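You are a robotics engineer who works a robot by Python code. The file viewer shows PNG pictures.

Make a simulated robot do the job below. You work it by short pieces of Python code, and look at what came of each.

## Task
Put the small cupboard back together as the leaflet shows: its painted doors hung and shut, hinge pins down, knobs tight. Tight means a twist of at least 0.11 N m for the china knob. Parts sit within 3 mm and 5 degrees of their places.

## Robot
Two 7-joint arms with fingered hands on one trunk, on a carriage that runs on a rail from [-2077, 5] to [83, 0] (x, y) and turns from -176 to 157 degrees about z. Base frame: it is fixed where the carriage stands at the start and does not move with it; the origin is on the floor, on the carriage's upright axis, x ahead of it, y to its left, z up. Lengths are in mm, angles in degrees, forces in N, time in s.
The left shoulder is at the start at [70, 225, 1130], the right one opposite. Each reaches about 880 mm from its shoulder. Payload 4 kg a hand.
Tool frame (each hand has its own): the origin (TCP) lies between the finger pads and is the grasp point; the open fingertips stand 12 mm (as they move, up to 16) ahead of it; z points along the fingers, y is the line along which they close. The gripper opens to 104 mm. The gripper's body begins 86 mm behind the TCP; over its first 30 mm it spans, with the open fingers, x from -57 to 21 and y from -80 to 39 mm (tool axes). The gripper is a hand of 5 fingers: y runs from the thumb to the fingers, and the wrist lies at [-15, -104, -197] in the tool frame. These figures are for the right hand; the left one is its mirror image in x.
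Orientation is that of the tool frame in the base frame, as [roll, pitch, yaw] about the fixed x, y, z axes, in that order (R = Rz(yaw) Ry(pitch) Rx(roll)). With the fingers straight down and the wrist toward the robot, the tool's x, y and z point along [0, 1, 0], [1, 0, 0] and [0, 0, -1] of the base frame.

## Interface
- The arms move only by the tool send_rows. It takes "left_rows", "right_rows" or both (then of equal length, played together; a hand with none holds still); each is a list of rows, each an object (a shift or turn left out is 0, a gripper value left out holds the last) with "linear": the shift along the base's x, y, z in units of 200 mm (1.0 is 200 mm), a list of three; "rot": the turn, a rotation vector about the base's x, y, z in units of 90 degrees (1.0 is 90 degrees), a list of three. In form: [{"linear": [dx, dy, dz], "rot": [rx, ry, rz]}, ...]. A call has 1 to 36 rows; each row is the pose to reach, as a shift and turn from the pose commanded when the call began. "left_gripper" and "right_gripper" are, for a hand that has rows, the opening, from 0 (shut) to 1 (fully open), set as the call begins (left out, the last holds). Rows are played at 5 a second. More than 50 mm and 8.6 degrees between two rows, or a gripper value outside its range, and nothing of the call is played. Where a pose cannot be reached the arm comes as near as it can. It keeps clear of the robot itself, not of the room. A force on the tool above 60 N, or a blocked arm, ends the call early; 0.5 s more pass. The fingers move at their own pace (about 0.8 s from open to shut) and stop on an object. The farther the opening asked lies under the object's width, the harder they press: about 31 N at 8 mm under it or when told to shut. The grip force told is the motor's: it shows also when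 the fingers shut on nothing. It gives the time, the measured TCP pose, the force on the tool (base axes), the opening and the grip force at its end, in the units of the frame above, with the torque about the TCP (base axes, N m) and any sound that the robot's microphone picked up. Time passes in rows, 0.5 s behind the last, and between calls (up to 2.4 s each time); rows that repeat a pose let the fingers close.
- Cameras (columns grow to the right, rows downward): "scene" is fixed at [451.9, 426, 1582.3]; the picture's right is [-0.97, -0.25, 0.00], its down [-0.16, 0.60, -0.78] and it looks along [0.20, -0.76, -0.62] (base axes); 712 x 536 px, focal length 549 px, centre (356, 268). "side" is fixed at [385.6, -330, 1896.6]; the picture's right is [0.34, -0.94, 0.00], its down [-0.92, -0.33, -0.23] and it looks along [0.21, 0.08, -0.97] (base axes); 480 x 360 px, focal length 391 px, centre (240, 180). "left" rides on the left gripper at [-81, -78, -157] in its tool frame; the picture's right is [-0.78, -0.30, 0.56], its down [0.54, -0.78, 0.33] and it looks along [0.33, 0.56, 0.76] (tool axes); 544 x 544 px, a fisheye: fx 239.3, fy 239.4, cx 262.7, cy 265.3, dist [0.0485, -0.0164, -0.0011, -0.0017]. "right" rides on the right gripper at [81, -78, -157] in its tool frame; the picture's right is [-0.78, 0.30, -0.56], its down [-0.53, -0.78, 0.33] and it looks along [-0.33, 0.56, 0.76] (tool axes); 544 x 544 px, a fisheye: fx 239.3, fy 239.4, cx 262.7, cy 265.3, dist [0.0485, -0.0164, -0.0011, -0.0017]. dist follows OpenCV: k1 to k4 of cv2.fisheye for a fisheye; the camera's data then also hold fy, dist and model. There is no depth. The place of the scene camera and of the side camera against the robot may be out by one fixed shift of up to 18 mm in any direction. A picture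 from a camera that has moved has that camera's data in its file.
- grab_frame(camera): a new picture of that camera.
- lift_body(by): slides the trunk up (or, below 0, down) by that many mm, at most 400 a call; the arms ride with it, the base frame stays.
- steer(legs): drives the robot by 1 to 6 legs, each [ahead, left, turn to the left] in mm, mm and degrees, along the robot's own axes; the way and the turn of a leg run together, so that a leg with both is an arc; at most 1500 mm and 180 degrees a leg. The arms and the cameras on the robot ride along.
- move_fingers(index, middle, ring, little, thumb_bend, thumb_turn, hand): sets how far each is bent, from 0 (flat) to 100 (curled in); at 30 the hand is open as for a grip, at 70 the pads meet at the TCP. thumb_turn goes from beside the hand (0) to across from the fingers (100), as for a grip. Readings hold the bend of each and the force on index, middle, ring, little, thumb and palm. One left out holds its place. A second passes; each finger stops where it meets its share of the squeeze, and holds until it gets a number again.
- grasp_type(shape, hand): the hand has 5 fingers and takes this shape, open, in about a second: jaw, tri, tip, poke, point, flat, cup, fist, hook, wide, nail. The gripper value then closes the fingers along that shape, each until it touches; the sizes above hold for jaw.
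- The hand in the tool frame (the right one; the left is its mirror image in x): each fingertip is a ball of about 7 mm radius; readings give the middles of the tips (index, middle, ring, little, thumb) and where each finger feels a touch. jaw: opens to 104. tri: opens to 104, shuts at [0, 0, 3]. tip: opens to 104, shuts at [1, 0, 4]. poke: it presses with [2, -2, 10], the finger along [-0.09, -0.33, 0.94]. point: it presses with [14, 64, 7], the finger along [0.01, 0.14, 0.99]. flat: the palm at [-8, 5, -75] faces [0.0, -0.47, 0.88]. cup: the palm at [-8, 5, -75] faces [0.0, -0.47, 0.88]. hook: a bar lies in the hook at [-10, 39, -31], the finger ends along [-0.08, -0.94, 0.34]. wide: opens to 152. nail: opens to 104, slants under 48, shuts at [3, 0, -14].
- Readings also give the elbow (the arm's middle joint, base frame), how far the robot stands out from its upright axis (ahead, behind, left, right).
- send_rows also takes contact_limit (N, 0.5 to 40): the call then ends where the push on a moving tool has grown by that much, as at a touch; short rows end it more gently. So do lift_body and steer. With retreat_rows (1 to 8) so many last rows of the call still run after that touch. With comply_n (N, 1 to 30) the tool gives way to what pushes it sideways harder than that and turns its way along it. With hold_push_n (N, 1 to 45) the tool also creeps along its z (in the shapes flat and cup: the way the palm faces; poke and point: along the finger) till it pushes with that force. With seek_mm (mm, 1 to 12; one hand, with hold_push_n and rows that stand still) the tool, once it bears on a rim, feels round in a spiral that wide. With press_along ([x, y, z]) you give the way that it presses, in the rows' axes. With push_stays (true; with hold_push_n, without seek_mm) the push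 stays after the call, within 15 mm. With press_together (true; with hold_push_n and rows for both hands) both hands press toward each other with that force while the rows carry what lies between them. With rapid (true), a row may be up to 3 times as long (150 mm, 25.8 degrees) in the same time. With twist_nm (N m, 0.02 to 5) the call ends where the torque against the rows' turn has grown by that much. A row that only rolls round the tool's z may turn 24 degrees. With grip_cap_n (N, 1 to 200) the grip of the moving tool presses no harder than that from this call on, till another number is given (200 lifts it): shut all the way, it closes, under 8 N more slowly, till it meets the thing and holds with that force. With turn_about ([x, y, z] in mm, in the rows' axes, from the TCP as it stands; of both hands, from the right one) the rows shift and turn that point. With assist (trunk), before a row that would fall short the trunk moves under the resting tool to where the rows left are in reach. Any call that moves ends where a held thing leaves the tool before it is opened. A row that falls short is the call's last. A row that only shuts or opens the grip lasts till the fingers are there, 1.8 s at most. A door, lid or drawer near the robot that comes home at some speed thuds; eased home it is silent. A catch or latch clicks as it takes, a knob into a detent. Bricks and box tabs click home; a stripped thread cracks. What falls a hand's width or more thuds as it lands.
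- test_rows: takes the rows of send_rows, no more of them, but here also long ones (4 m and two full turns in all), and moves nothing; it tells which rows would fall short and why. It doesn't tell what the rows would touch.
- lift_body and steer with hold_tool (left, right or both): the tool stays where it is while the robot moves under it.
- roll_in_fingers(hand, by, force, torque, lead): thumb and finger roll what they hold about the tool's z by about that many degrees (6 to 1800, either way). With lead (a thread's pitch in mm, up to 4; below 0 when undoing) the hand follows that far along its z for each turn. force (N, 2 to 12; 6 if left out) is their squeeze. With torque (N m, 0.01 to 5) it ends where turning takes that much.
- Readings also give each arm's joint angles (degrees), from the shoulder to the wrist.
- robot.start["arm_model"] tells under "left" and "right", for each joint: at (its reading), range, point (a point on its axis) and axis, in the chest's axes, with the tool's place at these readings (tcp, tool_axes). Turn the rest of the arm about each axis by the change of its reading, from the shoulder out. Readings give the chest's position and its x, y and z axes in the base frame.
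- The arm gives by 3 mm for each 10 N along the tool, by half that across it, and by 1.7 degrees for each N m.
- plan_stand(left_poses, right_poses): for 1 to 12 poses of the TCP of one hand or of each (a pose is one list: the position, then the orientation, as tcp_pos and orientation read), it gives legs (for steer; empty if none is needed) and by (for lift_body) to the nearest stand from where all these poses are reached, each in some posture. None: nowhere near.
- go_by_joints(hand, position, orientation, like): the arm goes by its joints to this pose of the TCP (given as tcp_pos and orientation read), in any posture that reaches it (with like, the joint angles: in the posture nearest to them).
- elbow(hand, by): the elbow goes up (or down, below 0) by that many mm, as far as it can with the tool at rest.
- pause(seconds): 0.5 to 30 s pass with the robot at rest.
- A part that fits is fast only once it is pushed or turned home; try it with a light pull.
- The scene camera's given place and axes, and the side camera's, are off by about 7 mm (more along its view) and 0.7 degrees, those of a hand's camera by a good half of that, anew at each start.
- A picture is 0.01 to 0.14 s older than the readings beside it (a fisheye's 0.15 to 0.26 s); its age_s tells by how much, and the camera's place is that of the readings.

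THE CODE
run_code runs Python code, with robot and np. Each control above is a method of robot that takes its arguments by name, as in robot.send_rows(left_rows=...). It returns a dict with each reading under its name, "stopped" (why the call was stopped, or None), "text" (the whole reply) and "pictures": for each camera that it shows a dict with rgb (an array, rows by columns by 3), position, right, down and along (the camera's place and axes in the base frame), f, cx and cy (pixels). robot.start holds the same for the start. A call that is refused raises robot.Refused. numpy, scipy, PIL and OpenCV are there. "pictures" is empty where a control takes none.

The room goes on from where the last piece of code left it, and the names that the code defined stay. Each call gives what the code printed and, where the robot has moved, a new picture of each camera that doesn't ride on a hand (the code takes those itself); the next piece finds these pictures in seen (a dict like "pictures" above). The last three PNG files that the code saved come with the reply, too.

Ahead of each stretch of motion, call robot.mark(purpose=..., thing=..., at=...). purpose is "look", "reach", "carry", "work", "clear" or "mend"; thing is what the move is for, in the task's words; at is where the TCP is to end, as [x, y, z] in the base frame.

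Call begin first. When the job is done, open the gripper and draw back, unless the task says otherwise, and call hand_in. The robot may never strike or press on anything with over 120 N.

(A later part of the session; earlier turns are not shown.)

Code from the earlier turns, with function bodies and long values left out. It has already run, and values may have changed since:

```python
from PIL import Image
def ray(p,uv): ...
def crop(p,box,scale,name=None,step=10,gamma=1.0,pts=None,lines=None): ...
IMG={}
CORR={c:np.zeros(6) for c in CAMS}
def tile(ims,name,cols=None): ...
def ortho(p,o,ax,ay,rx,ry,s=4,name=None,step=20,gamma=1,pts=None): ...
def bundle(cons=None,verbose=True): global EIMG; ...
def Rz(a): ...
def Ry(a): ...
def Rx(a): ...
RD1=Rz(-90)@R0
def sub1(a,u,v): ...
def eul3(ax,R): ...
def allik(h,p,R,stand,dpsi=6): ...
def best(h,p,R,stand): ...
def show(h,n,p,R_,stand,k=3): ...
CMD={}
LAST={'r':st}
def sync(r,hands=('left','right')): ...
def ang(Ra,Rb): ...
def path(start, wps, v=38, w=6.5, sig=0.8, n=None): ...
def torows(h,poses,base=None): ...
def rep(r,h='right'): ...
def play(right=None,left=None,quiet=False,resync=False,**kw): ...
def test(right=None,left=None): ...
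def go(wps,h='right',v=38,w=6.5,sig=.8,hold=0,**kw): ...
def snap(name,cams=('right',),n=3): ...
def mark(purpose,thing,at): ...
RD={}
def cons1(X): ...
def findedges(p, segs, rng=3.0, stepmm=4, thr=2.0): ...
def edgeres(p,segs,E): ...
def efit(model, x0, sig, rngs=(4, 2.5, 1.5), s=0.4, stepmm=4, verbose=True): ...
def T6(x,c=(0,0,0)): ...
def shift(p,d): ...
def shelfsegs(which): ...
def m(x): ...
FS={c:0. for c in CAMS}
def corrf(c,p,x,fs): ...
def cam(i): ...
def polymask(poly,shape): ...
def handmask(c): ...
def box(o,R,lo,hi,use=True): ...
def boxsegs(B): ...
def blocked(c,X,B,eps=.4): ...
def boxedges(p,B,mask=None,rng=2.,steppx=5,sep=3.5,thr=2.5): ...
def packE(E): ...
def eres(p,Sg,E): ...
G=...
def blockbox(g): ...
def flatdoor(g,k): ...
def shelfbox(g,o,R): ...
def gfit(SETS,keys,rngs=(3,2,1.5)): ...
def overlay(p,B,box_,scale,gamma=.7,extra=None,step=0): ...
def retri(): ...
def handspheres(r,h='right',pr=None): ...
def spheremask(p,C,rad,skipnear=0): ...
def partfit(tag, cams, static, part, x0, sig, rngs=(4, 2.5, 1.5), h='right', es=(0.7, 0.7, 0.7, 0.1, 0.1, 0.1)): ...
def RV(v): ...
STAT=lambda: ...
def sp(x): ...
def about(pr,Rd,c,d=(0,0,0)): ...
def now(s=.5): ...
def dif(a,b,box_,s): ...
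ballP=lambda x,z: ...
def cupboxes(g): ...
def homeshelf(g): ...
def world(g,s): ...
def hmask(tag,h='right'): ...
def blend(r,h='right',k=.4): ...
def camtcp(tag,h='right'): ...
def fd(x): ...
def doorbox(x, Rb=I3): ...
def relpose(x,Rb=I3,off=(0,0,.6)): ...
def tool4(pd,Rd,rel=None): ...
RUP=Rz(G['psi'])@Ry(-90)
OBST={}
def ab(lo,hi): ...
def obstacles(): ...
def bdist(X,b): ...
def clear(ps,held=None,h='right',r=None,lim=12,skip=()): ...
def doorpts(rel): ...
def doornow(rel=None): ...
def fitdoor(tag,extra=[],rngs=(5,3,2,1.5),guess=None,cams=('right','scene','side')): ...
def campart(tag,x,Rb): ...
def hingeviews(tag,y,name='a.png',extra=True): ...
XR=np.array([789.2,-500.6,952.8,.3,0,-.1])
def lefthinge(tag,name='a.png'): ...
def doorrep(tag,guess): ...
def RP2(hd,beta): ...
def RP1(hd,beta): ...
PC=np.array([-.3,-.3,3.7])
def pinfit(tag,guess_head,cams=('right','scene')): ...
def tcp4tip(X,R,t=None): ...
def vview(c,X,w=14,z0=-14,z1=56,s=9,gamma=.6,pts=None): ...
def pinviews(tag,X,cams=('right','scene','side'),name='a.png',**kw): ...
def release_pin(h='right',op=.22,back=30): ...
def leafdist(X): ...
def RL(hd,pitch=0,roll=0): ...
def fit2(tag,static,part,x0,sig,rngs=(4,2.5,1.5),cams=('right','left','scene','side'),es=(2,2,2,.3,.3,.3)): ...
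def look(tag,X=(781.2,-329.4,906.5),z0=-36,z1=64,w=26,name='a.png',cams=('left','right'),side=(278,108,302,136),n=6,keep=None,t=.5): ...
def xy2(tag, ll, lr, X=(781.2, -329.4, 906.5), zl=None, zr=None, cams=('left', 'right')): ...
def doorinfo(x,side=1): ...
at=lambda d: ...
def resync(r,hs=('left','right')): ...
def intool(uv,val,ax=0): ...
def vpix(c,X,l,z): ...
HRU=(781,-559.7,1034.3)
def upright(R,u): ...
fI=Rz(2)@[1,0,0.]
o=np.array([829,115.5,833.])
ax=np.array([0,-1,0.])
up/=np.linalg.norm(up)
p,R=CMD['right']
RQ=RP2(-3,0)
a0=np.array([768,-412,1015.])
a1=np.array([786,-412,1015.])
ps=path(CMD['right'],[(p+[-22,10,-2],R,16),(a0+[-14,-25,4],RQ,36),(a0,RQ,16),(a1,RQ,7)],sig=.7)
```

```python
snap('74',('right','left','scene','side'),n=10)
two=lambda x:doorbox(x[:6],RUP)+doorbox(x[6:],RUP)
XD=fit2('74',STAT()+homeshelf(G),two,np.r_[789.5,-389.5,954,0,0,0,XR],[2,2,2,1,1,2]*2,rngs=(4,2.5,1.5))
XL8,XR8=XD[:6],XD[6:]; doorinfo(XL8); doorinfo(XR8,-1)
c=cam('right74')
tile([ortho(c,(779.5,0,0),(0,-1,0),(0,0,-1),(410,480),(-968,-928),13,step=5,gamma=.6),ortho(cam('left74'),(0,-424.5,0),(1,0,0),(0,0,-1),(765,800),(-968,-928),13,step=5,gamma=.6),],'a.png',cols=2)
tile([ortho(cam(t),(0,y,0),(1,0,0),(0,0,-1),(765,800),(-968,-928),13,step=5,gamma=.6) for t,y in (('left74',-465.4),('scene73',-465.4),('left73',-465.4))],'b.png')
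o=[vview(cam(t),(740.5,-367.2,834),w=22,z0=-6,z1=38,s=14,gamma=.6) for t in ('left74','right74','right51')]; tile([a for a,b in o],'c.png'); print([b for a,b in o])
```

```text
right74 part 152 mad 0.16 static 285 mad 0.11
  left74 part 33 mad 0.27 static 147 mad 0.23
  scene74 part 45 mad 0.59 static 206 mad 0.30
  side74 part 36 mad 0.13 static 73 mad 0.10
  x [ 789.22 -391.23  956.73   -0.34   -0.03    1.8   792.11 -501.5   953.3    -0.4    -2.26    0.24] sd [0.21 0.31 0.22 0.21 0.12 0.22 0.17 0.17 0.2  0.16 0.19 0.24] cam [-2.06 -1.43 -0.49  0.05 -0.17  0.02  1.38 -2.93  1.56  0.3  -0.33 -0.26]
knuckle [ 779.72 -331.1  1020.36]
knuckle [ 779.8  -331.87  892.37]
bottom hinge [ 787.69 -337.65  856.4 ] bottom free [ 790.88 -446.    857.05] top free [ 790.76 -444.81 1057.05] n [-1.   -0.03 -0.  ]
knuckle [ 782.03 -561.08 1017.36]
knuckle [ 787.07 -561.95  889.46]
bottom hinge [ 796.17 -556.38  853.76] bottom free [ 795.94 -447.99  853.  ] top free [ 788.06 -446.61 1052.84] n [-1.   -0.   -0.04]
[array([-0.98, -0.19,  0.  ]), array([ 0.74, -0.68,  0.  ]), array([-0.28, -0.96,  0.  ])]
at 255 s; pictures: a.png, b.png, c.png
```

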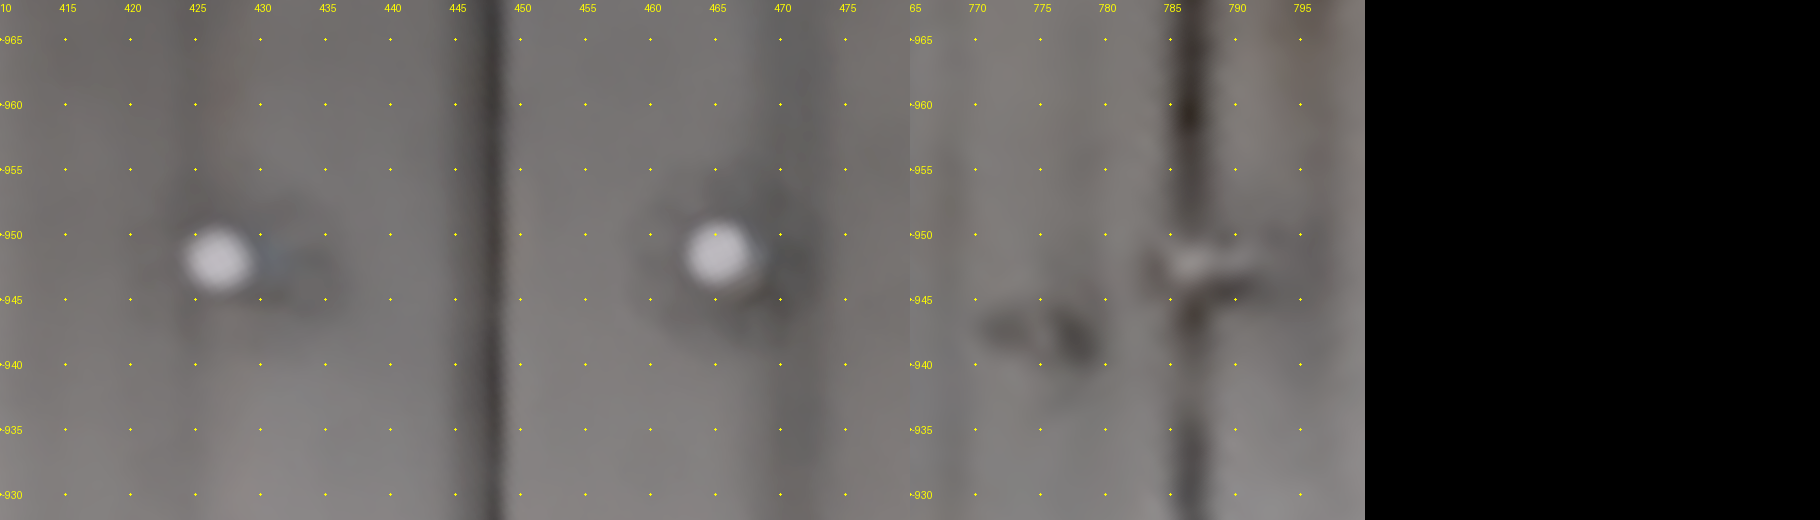

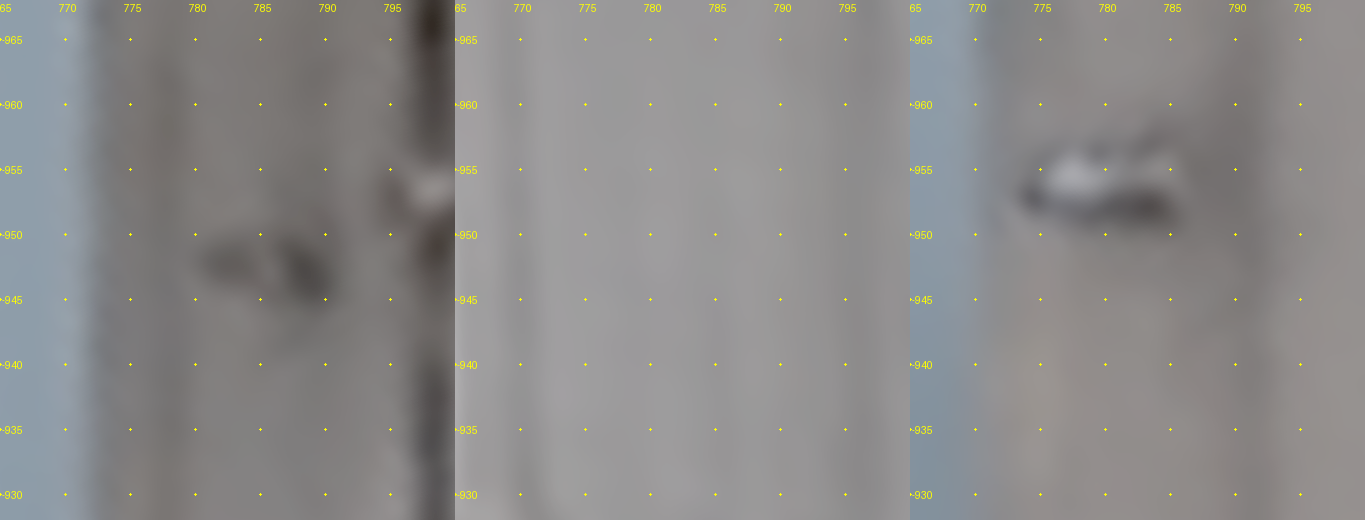

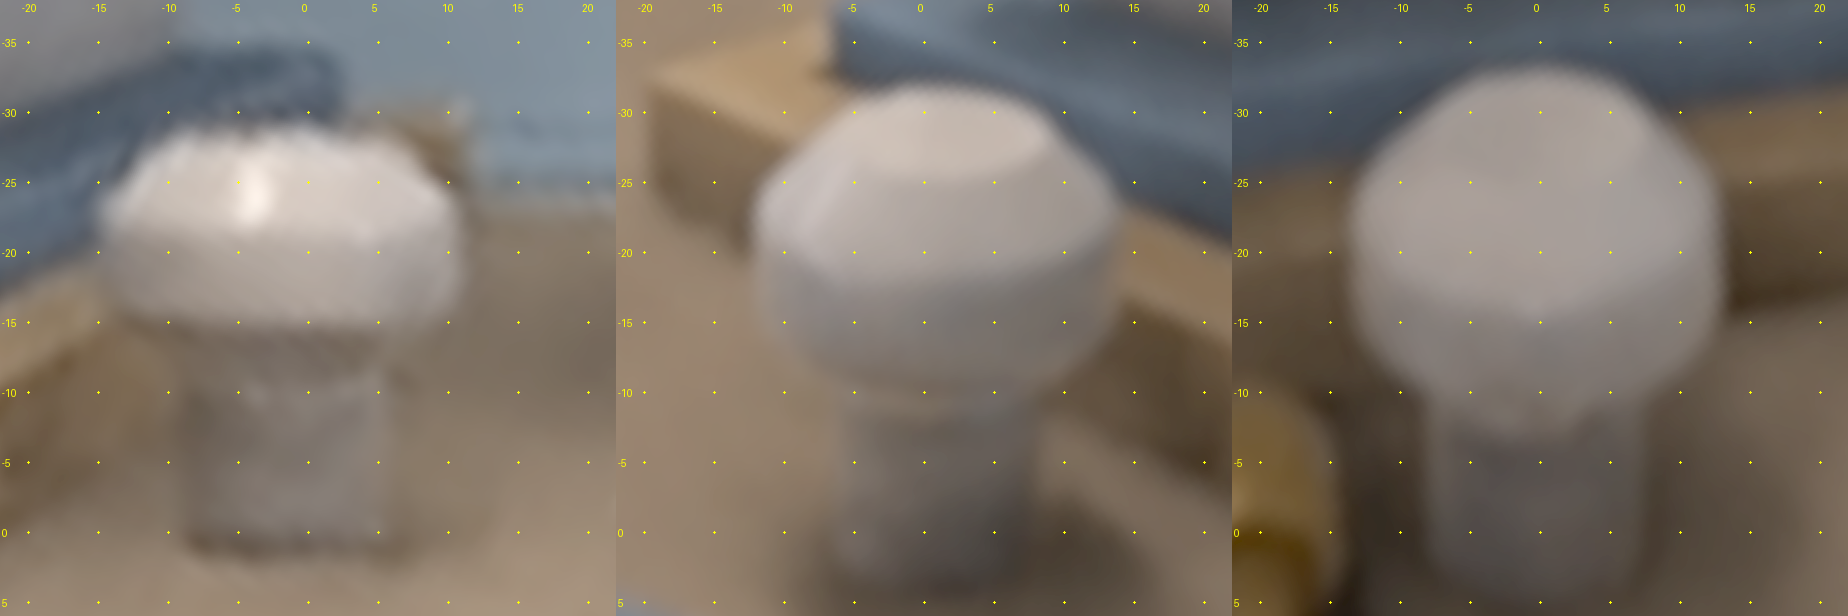

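```python
OBST['ldoor']=ab((789,-444,853),(801.5,-336,1054)); OBST['rd']=ab((789,-554,853),(801.5,-445,1054)); OBST['studs']=ab((779,-468,945),(789,-422,951))
stand=(83.8,12.4,1095)
RB=Rz(10)@RD1; KB=np.array([741.2,-367.3,853.5])
p,R=CMD['right']
RT=Ry(35)@Rx(-90)@RP2(0,0); print(RT)
W=np.array([722,-378,925.])
ps=path(CMD['right'],[(p+[-25,0,0],R,18),(np.array([728,-415,990.]),RT,34,7.5),(W,RB,30,7.5)],sig=.8)
clear(ps[2:],r=RD['74'],lim=20); print(robot.test_rows(right_rows=torows('right',ps))['text'][:500])
show('right','B',KB-RB@PC,RB,stand)
for ro in (0,45,90,135,160):
    Rk=Rx(ro)@RP1(0,0); show('right','s%d'%ro,np.array([760,-465,948.]),Rk,stand)
```

```text
[[-0.   -0.57  0.82]
 [-1.    0.   -0.  ]
 [-0.   -0.82 -0.57]]
29 rows; near: {('hand', 'cup0'): (13.2, 26, 88)}
every row is in reach
right fingertips at the last pose, as now bent (base frame): [[728.0, -394.0, 939.0], [714.0, -377.0, 972.0], [696.0, -377.0, 980.0], [685.0, -378.0, 987.0], [722.0, -362.0, 940.0]]
B          -1 m4 [100, -19, 112, 85, -128, -43, 45] e[497, -45, 1146] | m21 [109, 56, -125, 85, 70, -90, 121] e[450, -430, 1150] | m7 [-53, 140, 18, 85, 91, -70, 125] e[464, -368, 1236]
B          1 m4 [100, -19, 112, 85, 52, 43, -135] e[497, -45, 1146] | m21 [109, 56, -125, 85, -110, 90, -59] e[450, -430, 1150] | m7 [-53, 140, 18, 85, -89, 70, -55] e[464, -368, 1236]
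s0         -1 m4 [65, -19, 92, 107, 29, -40, -4] e[473, -54, 956] | m37 [8, 18, 28, 107, -29, -40, 125] e[287, -303, 780] | m6 [-53, 141, -14, 107, 9, -80, -102] e[462, -371, 1237]
s0         1 m5 [75, -17, 103, 107, -149, 45, 163] e[493, -56, 1005] | m16 [0, 35, 16, 107, 148, 51, -31] e[264, -397, 821] | m4 [17, 81, -39, 107, 159, 74, 19] e[306, -523, 1036]
s45        -1 m7 [74, -15, 89, 110, -16, -59, 59] e[498, -67, 1002] | m33 [21, 15, 36, 110, -2, -71, 129] e[351, -272, 797] | m4 [-37, 143, -22, 110, 7, -45, -68] e[416, -375, 1296]
s90        -1 m19 [80, -4, 89, 104, -28, -90, 94] e[528, -132, 1039] | m40 [17, 102, -35, 104, 57, -25, -131] e[271, -532, 1156] | m4 [-30, 142, -33, 104, -57, -24, 24] e[389, -385, 1314]
s90        1 m11 [80, -4, 89, 104, 152, 90, -86] e[528, -132, 1039] | m40 [-21, 73, 28, 104, -123, 49, 23] e[256, -528, 1004] | m4 [-30, 142, -33, 104, 123, 24, -156] e[389, -385, 1314]
s135       -1 m5 [91, 11, 101, 91, -32, -109, 118] e[541, -215, 1095] | m30 [-8, 114, -31, 91, -134, -28, 108] e[303, -505, 1219] | m5 [-40, 141, -41, 91, -87, -61, 91] e[421, -385, 1282]
s135       1 m5 [91, 11, 101, 91, 148, 109, -62] e[541, -215, 1095] | m52 [-2, 55, 33, 91, -93, 60, 15] e[272, -480, 907] | m5 [-40, 141, -41, 91, 93, 61, -89] e[421, -385, 1282]
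s160       -1 m5 [104, 22, 118, 85, -46, -109, 124] e[526, -283, 1158] | m35 [-17, 111, -29, 85, -122, -48, 118] e[319, -506, 1200] | m6 [-52, 141, -42, 85, -79, -84, 111] e[452, -381, 1241]
s160       1 m6 [44, 20, 67, 85, -132, 108, 7] e[448, -284, 876] | m59 [-5, 56, 32, 85, -68, 54, 16] e[262, -486, 913] | m6 [-52, 141, -42, 85, 101, 84, -69] e[452, -381, 1241]
at 255 s; pictures: scene, side
```

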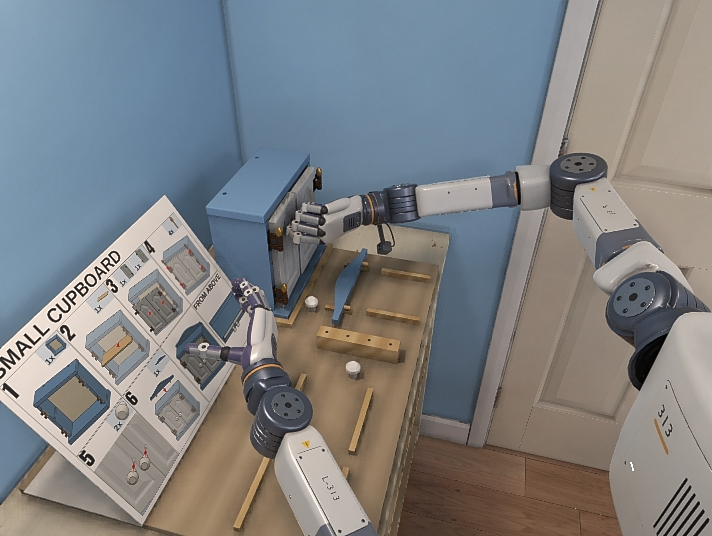

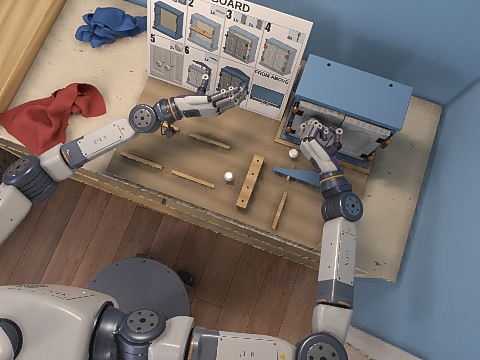

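```python
W=np.array([706,-372,918.])
ps=path(CMD['right'],[(p+[-25,0,0],R,18),(np.array([715,-410,985.]),RT,34,7.5),(W,RB,30,7.5)],sig=.8)
clear(ps[2:],r=RD['74'],lim=30)
PB=KB-RB@PC; SR=np.array([780,-465.2,948.3])
test=ps[::2]+[(W,RB),(PB+[0,0,30],RB),(PB,RB),(PB+[-10,0,50],RB),(np.array([725,-420,930.]),RP1(5,45)),(SR-[35,0,0],RP1(0,0)),(SR-[22,0,0],RP1(0,0))]+[(SR-[20,0,0],Rx(a)@RP1(0,0)) for a in (30,60,90,120,150)]
print(len(test),robot.test_rows(right_rows=torows('right',test))['text'][:400])
mark('reach','china knob',PB)
r=play(ps)
r=robot.grasp_type(shape='tip',hand='right'); LAST['r']=r; rep(r,'right')
```

```text
29 rows; near: {('hand', 'ldoor'): (25.8, 0, 17), ('hand', 'cup0'): (19.0, 26, 88)}
28 right hand would fall short: row 24, 25 (row 24: joint 5 at its end (1 is at the shoulder); short by 1.0 mm and 14.0 degrees; another posture of the arm reaches the last pose; with assist the robot looks for a place from which the rows are in reach)
right fingertips at the last pose, as now bent (base frame): [[746.0, -454.0, 937.0], [713.0, -465.0, 957.0], [705.0, -459.0, 973.0], [698.0, -455.0, 
t=261.7 right stopped: None tcp [ 705.4 -370.9  917.6] cmd [ 706. -372.  918.] rot err [ 0.3 -0.2  0.1] F [-0.3, 0.9, 0.1] M [0.0, -0.05, -0.01] w 18.1 gf 0.1
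   q [-40.6, 135.1, 17.2, 94.1, -89.9, 76.5, -56.9] elbow [418.3, -397.2, 1265.3] ff [0.0, 0.0, 0.0, 0.1, 0.0, 0.0] tips [[3.3, 16.6, -13.2], [-7.9, -4.0, -47.3], [-24.5, -7.0, -54.7], [-35.2, -7.8, -62.0], [3.7, -17.5, -15.3]]
    right joints allow a turn about the tool's z of: [110.0, -90.0]
t=262.6 right stopped: None tcp [ 705.5 -371.1  917.6] cmd [ 706. -372.  918.] rot err [ 0.5 -0.3  0.1] F [-0.9, 0.0, -0.8] M [0.01, -0.01, -0.01] w 96.1 gf 0.1
   q [-40.6, 135.1, 17.2, 94.1, -89.8, 76.5, -56.8] elbow [418.3, -397.2, 1265.3] ff [0.0, 0.0, 0.1, 0.1, 0.0, 0.0] tips [[0.8, 57.4, 3.1], [-7.9, -4.0, -47.3], [-24.5, -7.0, -54.7], [-35.2, -7.8, -62.0], [1.6, -58.4, 2.6]]
at 263 s; pictures: scene, side
```

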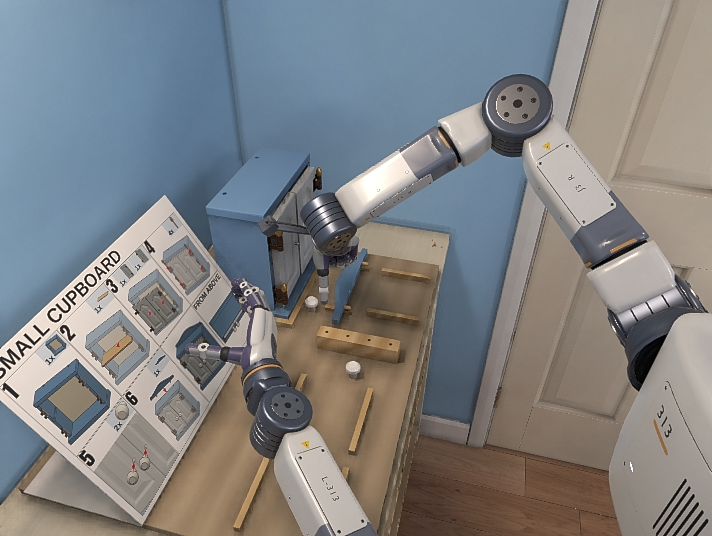

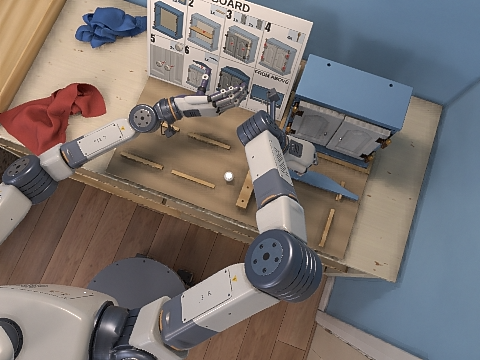

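```python
PB=KB-RB@PC+[0,-.5,1]
ps=path(CMD['right'],[(PB+[-4,0,36],RB,20),(PB+[0,0,18],RB,14),(PB,RB,8)],sig=.7)
r=play(ps,right_gripper=.42)
look('75',X=(741.2,-367.3,834),keep='74',z0=-6,z1=50,w=34,cams=('left','scene'),side=None)
snap('75',('right',),n=6); crop(cam('right75'),(205,240,325,360),8,'b.png',gamma=.6)
```

```text
t=264.9 right stopped: None tcp [ 742.4 -367.6  857.6] cmd [ 741.5 -368.   858.2] rot err [ 0.5 -0.3  0.1] F [0.3, 0.9, -0.7] M [0.02, -0.01, 0.0] w 44.1 gf 0.0
   q [-53.5, 138.9, 19.7, 84.7, -89.3, 70.1, -56.0] elbow [463.7, -368.2, 1229.4] ff [0.1, 0.0, 0.1, 0.0, 0.1, 0.0] tips [[-0.7, 29.3, 3.4], [-9.4, -4.3, -46.6], [-25.1, -6.4, -56.3], [-36.3, -8.4, -62.2], [0.2, -29.2, 3.2]]
    right joints allow a turn about the tool's z of: [40.0, -80.0]
F [-0.19, -0.07, 0.28] tcp [742.3, -367.7, 857.7] w 44.1 ff [0.1, 0.0, 0.0, 0.1, 0.0, 0.0] bend [52.0, 93.0, 95.0, 96.0, 53.0, 100.0] tips [-0.7, 29.3, 3.4] [0.2, -29.2, 3.2] None
[[-0.98, -0.2], [-0.94, -0.34]]
at 265 s; pictures: scene, side, a.png, b.png
```

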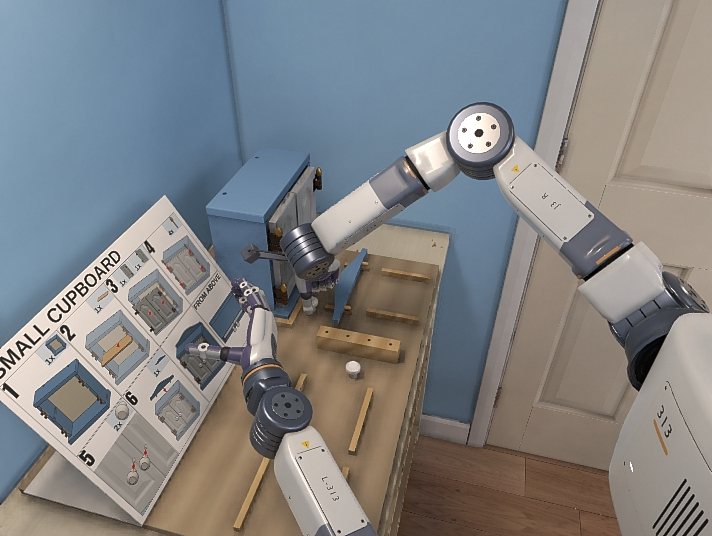

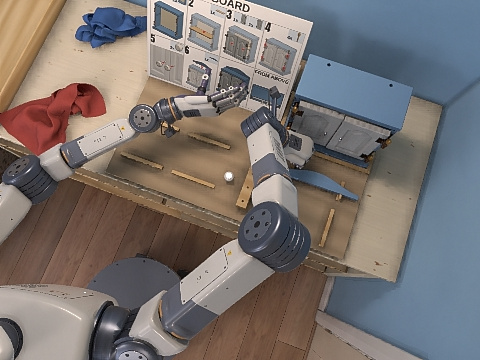

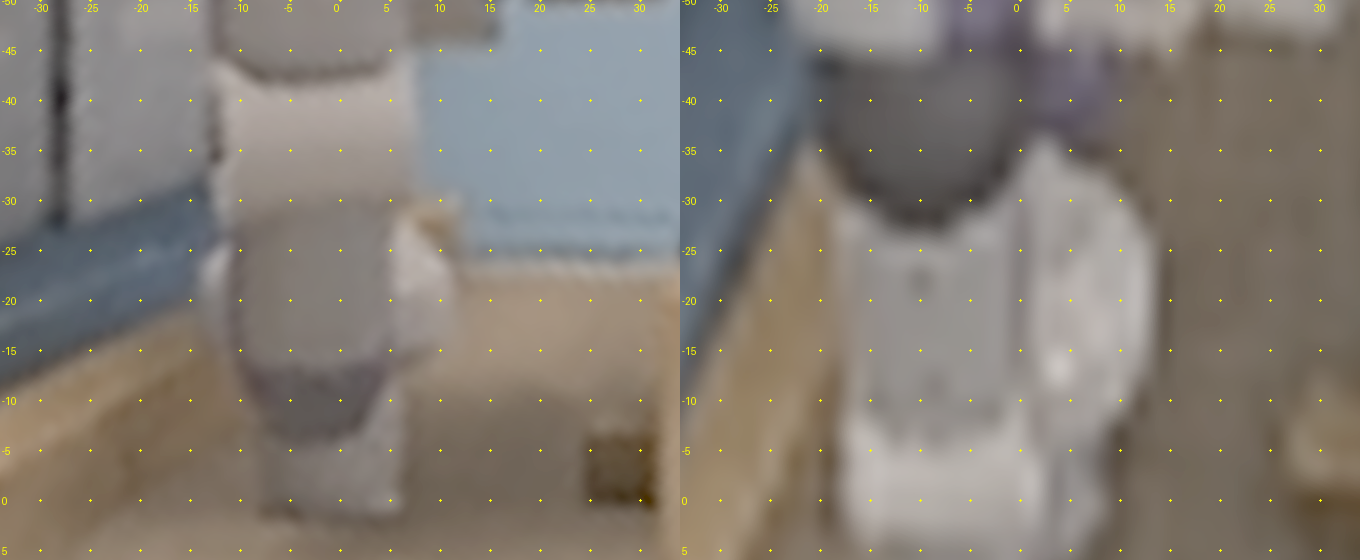

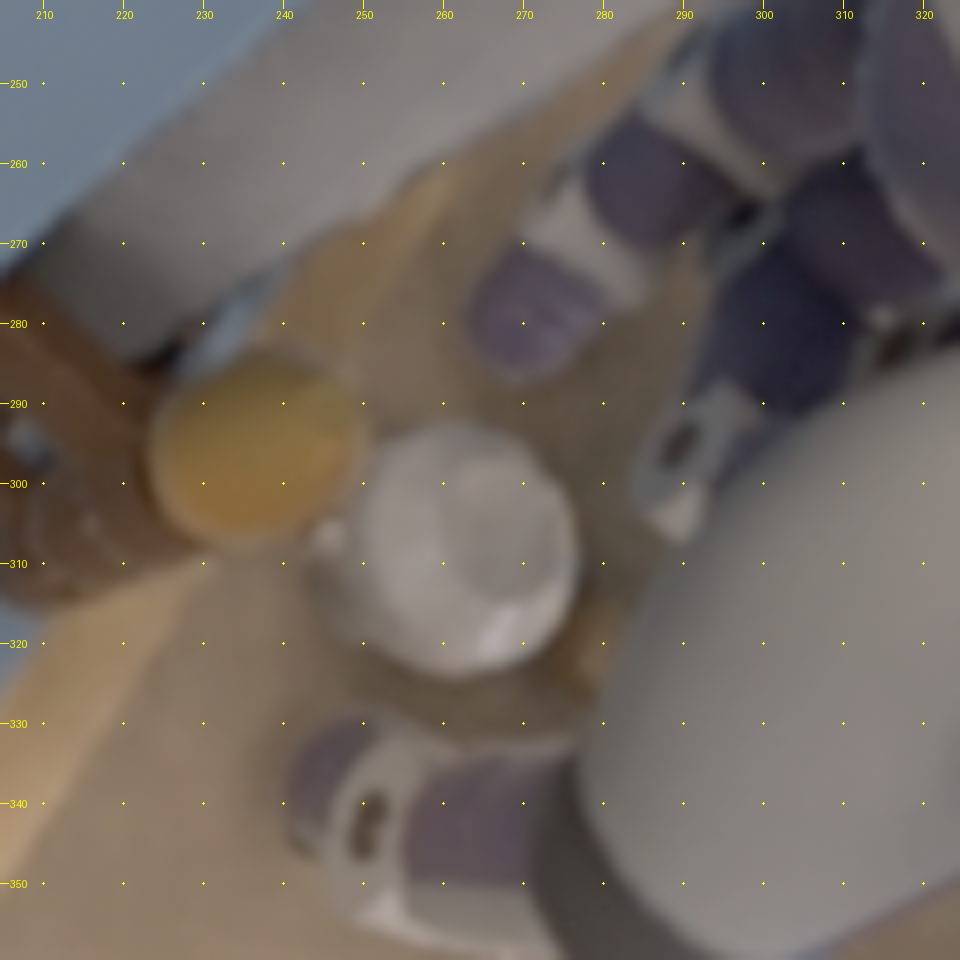

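```python
raw=corrf('right',IMG['right75'][1],CORR['right'],FS['right']); tcpc=camtcp('75'); R=CMD['right'][1]
def intool(uv,val,ax=2):
    o=R.T@(raw['position']-tcpc); d=R.T@ray(raw,uv); return o+d*(val-o[ax])/d[ax]
print('top',intool((267.3,306),3.5-9.5),'band',intool((261.7,308.3),3.5),'idx',intool((270,280),3.4),'th',intool((248.5,337),3.2))
e=(intool((267.3,306),-6)+intool((261.7,308.3),3.5))/2-(intool((270,280),3.4)+intool((248.5,337),3.2))/2; print(e)
PB=PB+R@[np.clip(e[0],-1,1)*.5,np.clip(e[1],-1.5,1.5),0]
r=play([(PB,RB)]*4,right_gripper=0,grip_cap_n=12)
look('76',X=(741.2,-367.3,834),keep='74',z0=-6,z1=50,w=34,cams=('left',),side=None)
snap('76',('right',),n=6); crop(cam('right76'),(205,240,325,360),8,'b.png',gamma=.6)
for r0,r1 in ((0,150),(20,160),(45,160),(60,160),(75,160)):
    test=[(PB+[-8,0,25],RB),(PB+[-22,-8,55],RB),(np.array([720,-420,935.]),Ry(45)@Rx(r0*.6)@RP1(5,0)),(SR-[38,0,0],Rx(r0)@RP1(0,0)),(SR-[22,0,0],Rx(r0)@RP1(0,0))]+[(SR-[20,0,0],Rx(a)@RP1(0,0)) for a in np.linspace(r0,r1,9)[1:]]
    print(r0,r1,robot.test_rows(right_rows=torows('right',test))['text'][:170])
```

```text
top [-0.06 -3.23 -6.  ] band [-0.8  -2.95  3.5 ] idx [ 0.76 25.39  3.4 ] th [  1.89 -30.78   3.2 ]
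[-1.75 -0.4  -4.55]
t=267.5 right stopped: None tcp [ 741.6 -366.8  857.7] cmd [ 741.  -367.7  858.2] rot err [ 0.5 -0.3  0.1] F [0.4, -0.1, -1.1] M [-0.02, 0.01, -0.01] w 19.4 gf 12.0
   q [-53.5, 138.9, 19.7, 84.9, -89.4, 70.2, -55.9] elbow [458.7, -372.6, 1233.2] ff [11.4, 0.0, 0.0, 0.0, 11.6, 0.0] tips [[1.0, 15.1, 4.4], [-9.1, -4.2, -55.4], [-25.4, -7.4, -62.6], [-36.4, -8.1, -69.2], [-0.2, -19.9, 3.4]]
    right_touch: [[0.1, 11.4, 3.7], -, -, -, [0.0, -14.9, 2.9]] | right joints allow a turn about the tool's z of: [40.0, -80.0]
F [-0.08, 0.09, -0.29] tcp [741.6, -366.9, 857.7] w 19.4 ff [11.3, 0.0, 0.1, 0.1, 11.6, 0.1] bend [63.0, 100.0, 100.0, 100.0, 61.0, 100.0] tips [1.0, 15.1, 4.4] [-0.2, -19.9, 3.4] [[0.5, 11.3, 3.3], None, None, None, [1.0, -14.6, 1.8]]
[[-0.98, -0.19]]
0 150 right hand would fall short: row 4, 5, 6, 7, 8 (row 4: joint 5 at its end (1 is at the shoulder); short by 27.0 mm and 24.0 degrees; another posture of the arm reaches th
20 160 right hand would fall short: row 4, 5, 6, 7 (row 4: joint 5 at its end (1 is at the shoulder); short by 16.0 mm and 14.0 degrees; another posture of the arm reaches the l
45 160 every row is in reach
right fingertips at the last pose, as now bent (base frame): [[764.0, -452.0, 942.0], [702.0, -466.0, 958.0], [695.0, -463.0, 974.0], [690.0, -459.0
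60 160 every row is in reach
right fingertips at the last pose, as now bent (base frame): [[764.0, -452.0, 942.0], [702.0, -466.0, 958.0], [695.0, -463.0, 974.0], [690.0, -459.0
75 160 every row is in reach
right fingertips at the last pose, as now bent (base frame): [[764.0, -452.0, 942.0], [702.0, -466.0, 958.0], [695.0, -463.0, 974.0], [690.0, -459.0
at 268 s; pictures: scene, side, a.png, b.png
```

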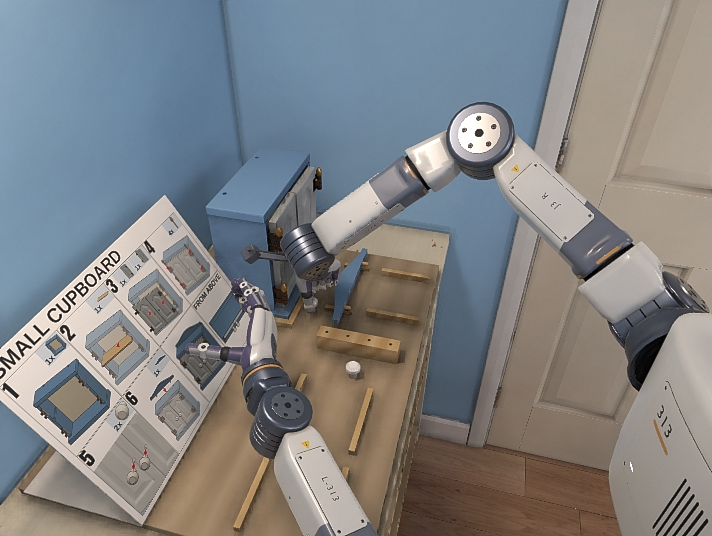

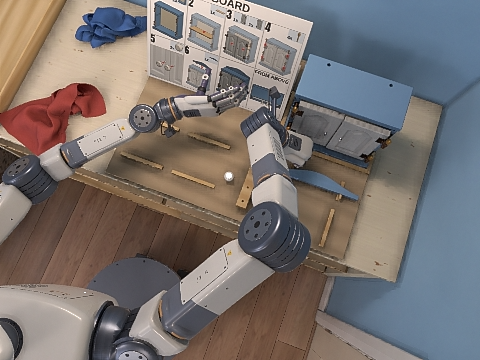

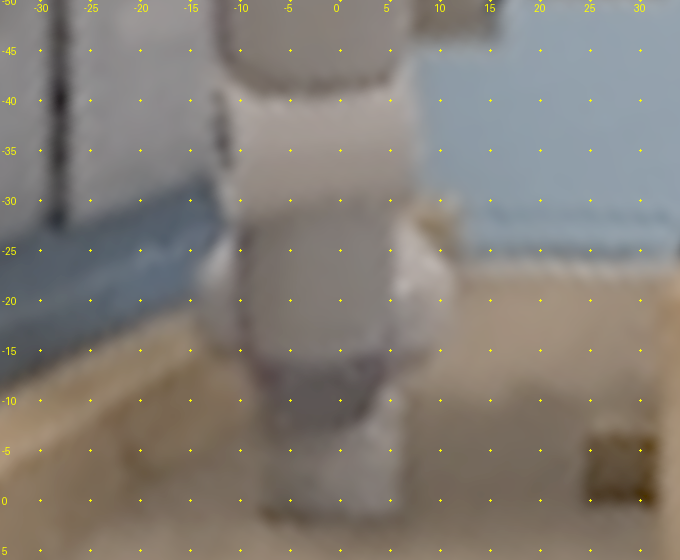

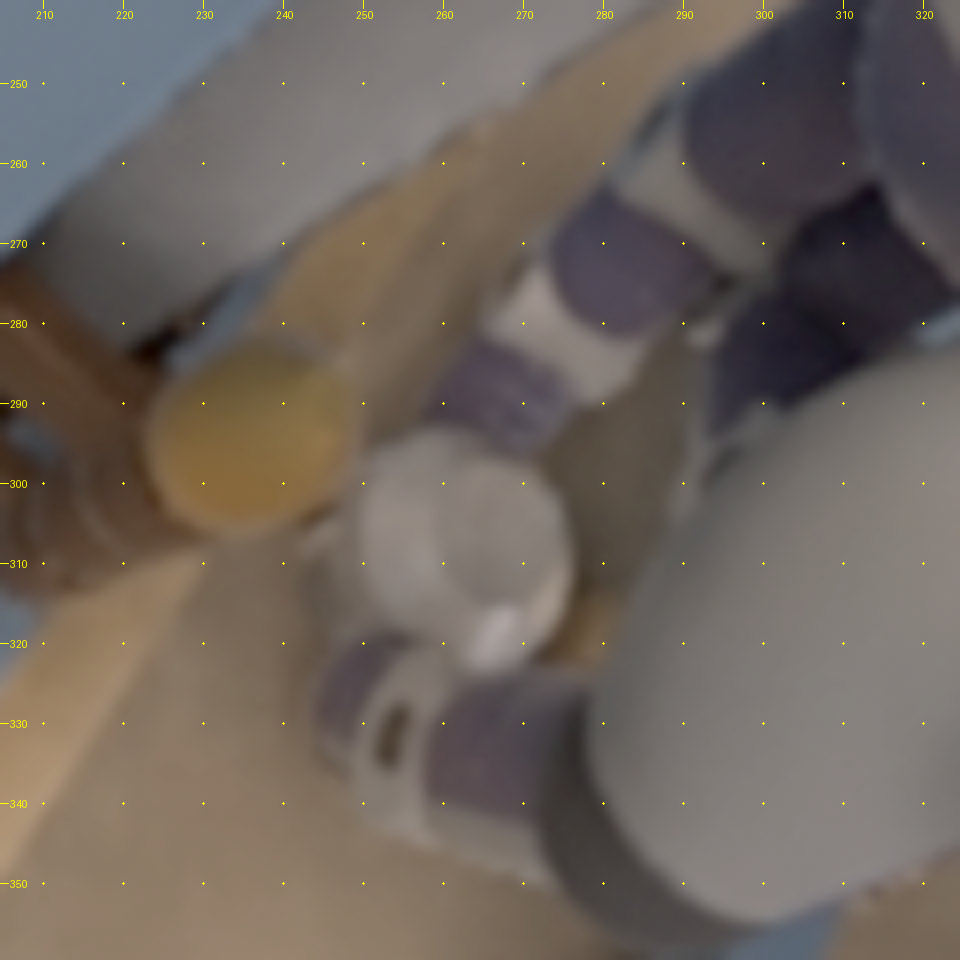

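```python
OBST.pop('kB',None)
KE=np.array([.3,-2,23.]); RS=Rx(45)@RP1(0,0); PS=SR-[5,0,0]+[0,0,1]-RS@KE
heldK=np.array([KE+[7*np.cos(a),7*np.sin(a),0] for a in np.arange(0,6.2,.8)])
ps=path(CMD['right'],[(PB+[-3,0,22],RB,12),(PB+[-22,-6,55],RB,24),(np.array([715,-420,935.]),Ry(45)@Rx(27)@RP1(5,0),30,7),(PS-[22,0,0],RS,30,7),(PS,RS,9)],sig=.8)
clear(ps[3:],heldK,r=RD['76'],lim=20); t=robot.test_rows(right_rows=torows('right',ps))['text']; print(t[:200])
if t.startswith('every'):
    mark('carry','china knob',PS+[14,0,0])
    r=play(ps)
    def studviews(tag,y,name='a.png',x0=745):
        r=now(); RD[tag]=r; snap(tag,('left','right','scene'),n=2); snap(tag,('left','right','scene'),n=8); EIMG['left'+tag]=EIMG['left74']
        print('F',r['right_mean force'],'M',r['right_moment'],'tcp',r['right_tcp_pos'],'w',r['right_grip_width'],'ff',r['right_finger forces'],'tips',r['right_fingertips'][0],r['right_fingertips'][4],r.get('right_touch'))
        ims=[ortho(cam(c+tag),(0,y,0),(1,0,0),(0,0,-1),(x0,x0+52),(-974,-922),12,step=5,gamma=.6) for c in ('left','scene')]
        ims.append(ortho(cam('right'+tag),(0,0,948.3),(0,-1,0),(-1,0,0),(-y-26,-y+26),(-x0-52,-x0),12,step=5,gamma=.6)); tile(ims,name)
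    studviews('77',-465.2)
```

```text
20 rows; near: {('hand', 'cup0'): (16.8, 1, 88), ('held', 'studs'): (4.0, 19, 5), ('held', 'rd'): (14.0, 19, 0), ('hand', 'studs'): (17.9, 19, 83), ('held', 'ldoor'): (20.0, 19, 5)}
every row is in reach
right fingertips at the last pose, as now bent (base frame): [[756.0, -479.0, 938.0], [694.0, -459.0, 943.0], [687.0, -445.0, 934.0], [682.0, -437.0, 925.0], [755.0, -453.0, 962.
t=273.2 right stopped: None tcp [ 752.8 -467.1  947.5] cmd [ 752.  -466.4  947.7] rot err [-0.  -0.3 -0.3] F [-0.5, 0.2, -0.7] M [0.0, 0.01, 0.0] w 20.3 gf 4.9
   q [20.1, 91.1, -36.4, 111.0, -165.0, 58.0, 42.0] elbow [289.0, -535.5, 1100.2] ff [5.3, 0.1, 0.1, 0.1, 5.2, 0.1] tips [[0.2, 17.1, 4.1], [-8.8, -2.8, -58.8], [-25.3, -4.2, -64.9], [-37.0, -4.8, -70.7], [1.5, -18.7, 3.5]]
    right_touch: [[-1.1, 11.5, 4.6], -, -, -, [1.9, -12.8, 3.4]] | right joints allow a turn about the tool's z of: [200.0, 0.0]
F [-0.15, -0.09, 0.07] M [0.04, -0.03, -0.02] tcp [753.5, -467.6, 948.9] w 20.3 ff [5.3, 0.0, 0.0, 0.0, 5.2, 0.0] tips [0.2, 17.1, 4.1] [1.5, -18.7, 3.5] [[-1.0, 12.4, 3.5], None, None, None, [2.2, -12.7, 2.7]]
at 274 s; pictures: scene, side, a.png
```

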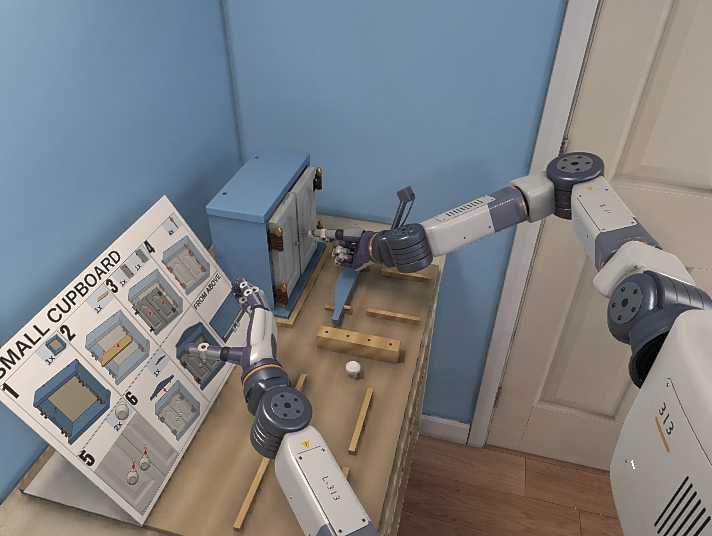

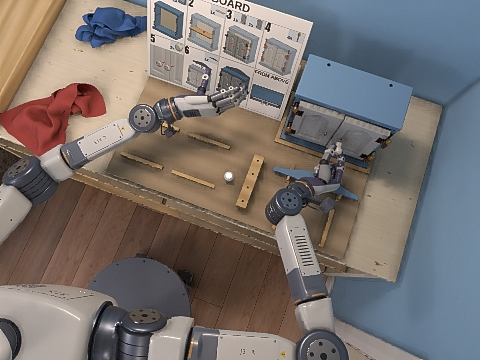

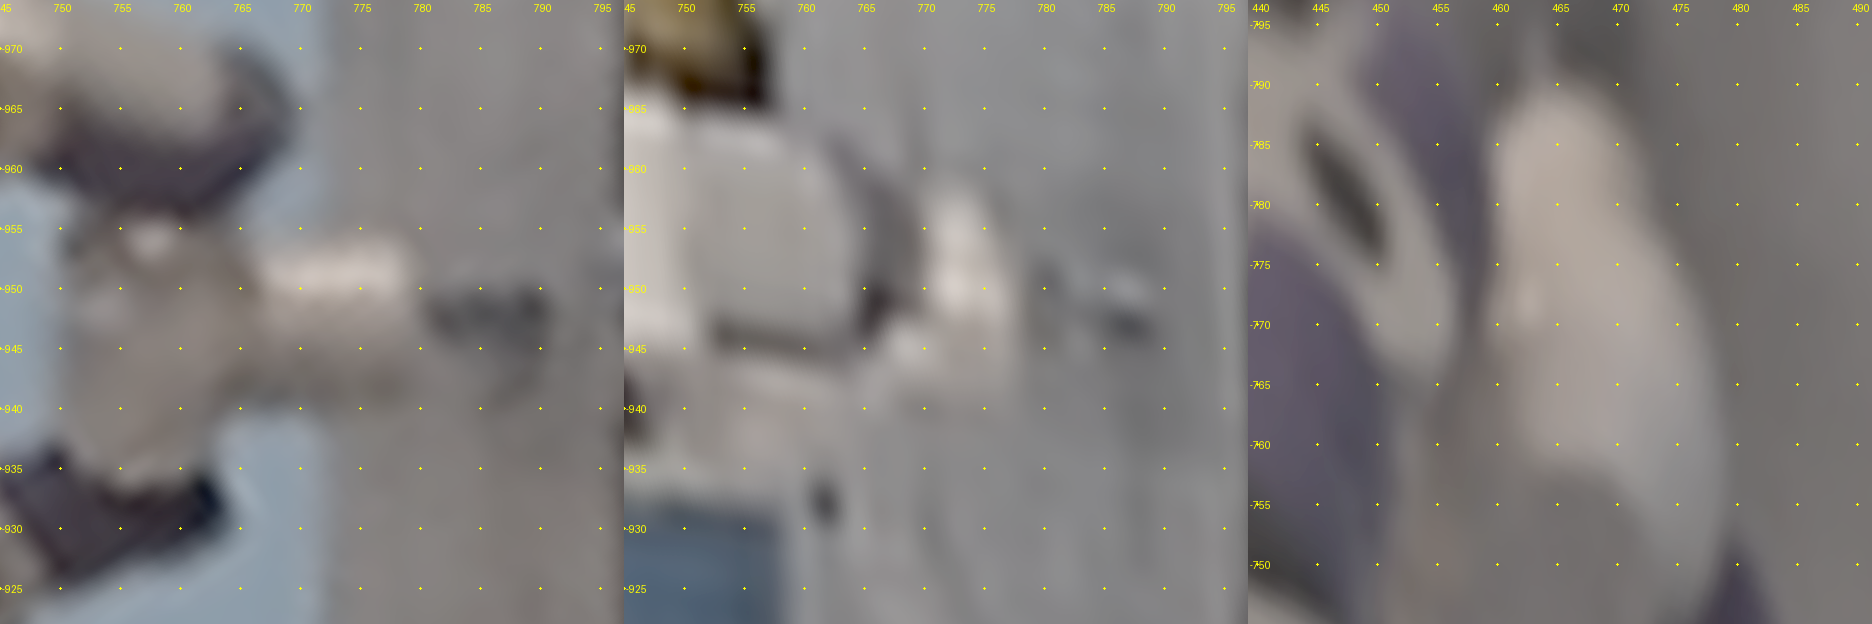

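```python
XL8=np.array([789.3,-389.3,953.8,0,0,0]); XR8=np.array([789.3,-499.9,953.6,0,0,0])
def camfit(tag,h='right',cams=None):
    return fit2(tag,STAT(),lambda x:doorbox(XL8+np.r_[x[:3],0,0,0],RUP)+doorbox(XR8+np.r_[x[3:6],0,0,0],RUP),np.zeros(6),[.5,.7,.7]*2,rngs=(4,2.5,1.5),cams=cams or (h,'side','scene'))
camfit('74'); camfit('77')
c=cam('right77'); print(c['position'])
tile([ortho(cam('right74'),(780.5,0,0),(0,-1,0),(0,0,-1),(415,490),(-975,-915),12,step=5,gamma=.6),ortho(c,(777,0,0),(0,-1,0),(0,0,-1),(415,490),(-975,-915),12,step=5,gamma=.6)],'a.png')
overlay(c,doorbox(XL8,RUP)+doorbox(XR8,RUP)+STAT(),(40,150,400,520),3).save('b.png')
ortho(cam('side74'),(0,0,948.3),(0,-1,0),(-1,0,0),(415,490),(-800,-740),10,'c.png',step=5,gamma=.6); snap('77',('side',),n=8); ortho(cam('side77'),(0,0,948.3),(0,-1,0),(-1,0,0),(415,490),(-800,-740),10,'c.png',step=5,gamma=.6)
```

```text
right74 part 213 mad 0.22 static 288 mad 0.12
  side74 part 44 mad 1.05 static 73 mad 0.10
  scene74 part 42 mad 0.50 static 206 mad 0.30
  x [ 0.5   0.98  2.47  1.76 -1.08  1.97] sd [0.31 0.17 0.23 0.12 0.12 0.08] cam [-2.32 -1.13 -0.75 -0.01 -0.28 -0.03]
Traceback (most recent call last):
  File "code144", line 3, in camfit
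    return fit2(tag,STAT(),lambda x:doorbox(XL8+np.r_[x[:3],0,0,0],RUP)+doorbox(XR8+np.r_[x[3:6],0,0,0],RUP),np.zeros(6),[.5,.7,.7]*2,rngs=(4,2.5,1.5),cams=cams or (h,'side','scene'))
  File "code94", line 10, in fit2
    i=c+tag; p=cs(x)[i]; M[i]=None
               ~~^^^
  File "code94", line 7, in cs
    def cs(x): return {c+tag:(corrf(c,IMG[c+tag][1],CORR[c]+x[n+6*hcs.index(c):n+6*hcs.index(c)+6],FS[c]) if c in hcs else cam(c+tag)) for c in cams}
                                                                                                                           ~~~^^^^^^^
  File "code27", line 8, in cam
    c,p=IMG[i]; return corrf(c,p,CORR[c]+EIMG.get(i,0),FS[c])
        ~~~^^^
KeyError: 'side77'
at 274 s; pictures: none, as the robot has not moved
```

```python
snap('77',('side',),n=8); camfit('77')
c=cam('right77'); print(c['position'])
tile([ortho(cam('right74'),(780.5,0,0),(0,-1,0),(0,0,-1),(415,490),(-975,-915),12,step=5,gamma=.6),ortho(c,(777,0,0),(0,-1,0),(0,0,-1),(415,490),(-975,-915),12,step=5,gamma=.6)],'a.png')
tile([ortho(cam(t),(789.5,0,0),(0,-1,0),(0,0,-1),(320,570),(-1065,-840),3.8,step=10,gamma=.6) for t in ('right74','right77')],'b.png')
ortho(cam('side77'),(0,0,948.3),(0,-1,0),(-1,0,0),(415,490),(-800,-740),10,'c.png',step=5,gamma=.6)
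```

```text
right77 part 64 mad 0.20 static 218 mad 0.20
  side77 part 49 mad 0.20 static 73 mad 0.10
  scene77 part 55 mad 0.39 static 205 mad 0.30
  x [ 0.38 -0.2  -0.01 -0.69  0.24 -0.25] sd [0.29 0.3  0.43 0.34 0.22 0.61] cam [ 1.32  0.1  -0.03 -0.18  0.05  0.01]
[ 589.63 -466.09 1068.17]
at 274 s; pictures: a.png, b.png, c.png
```

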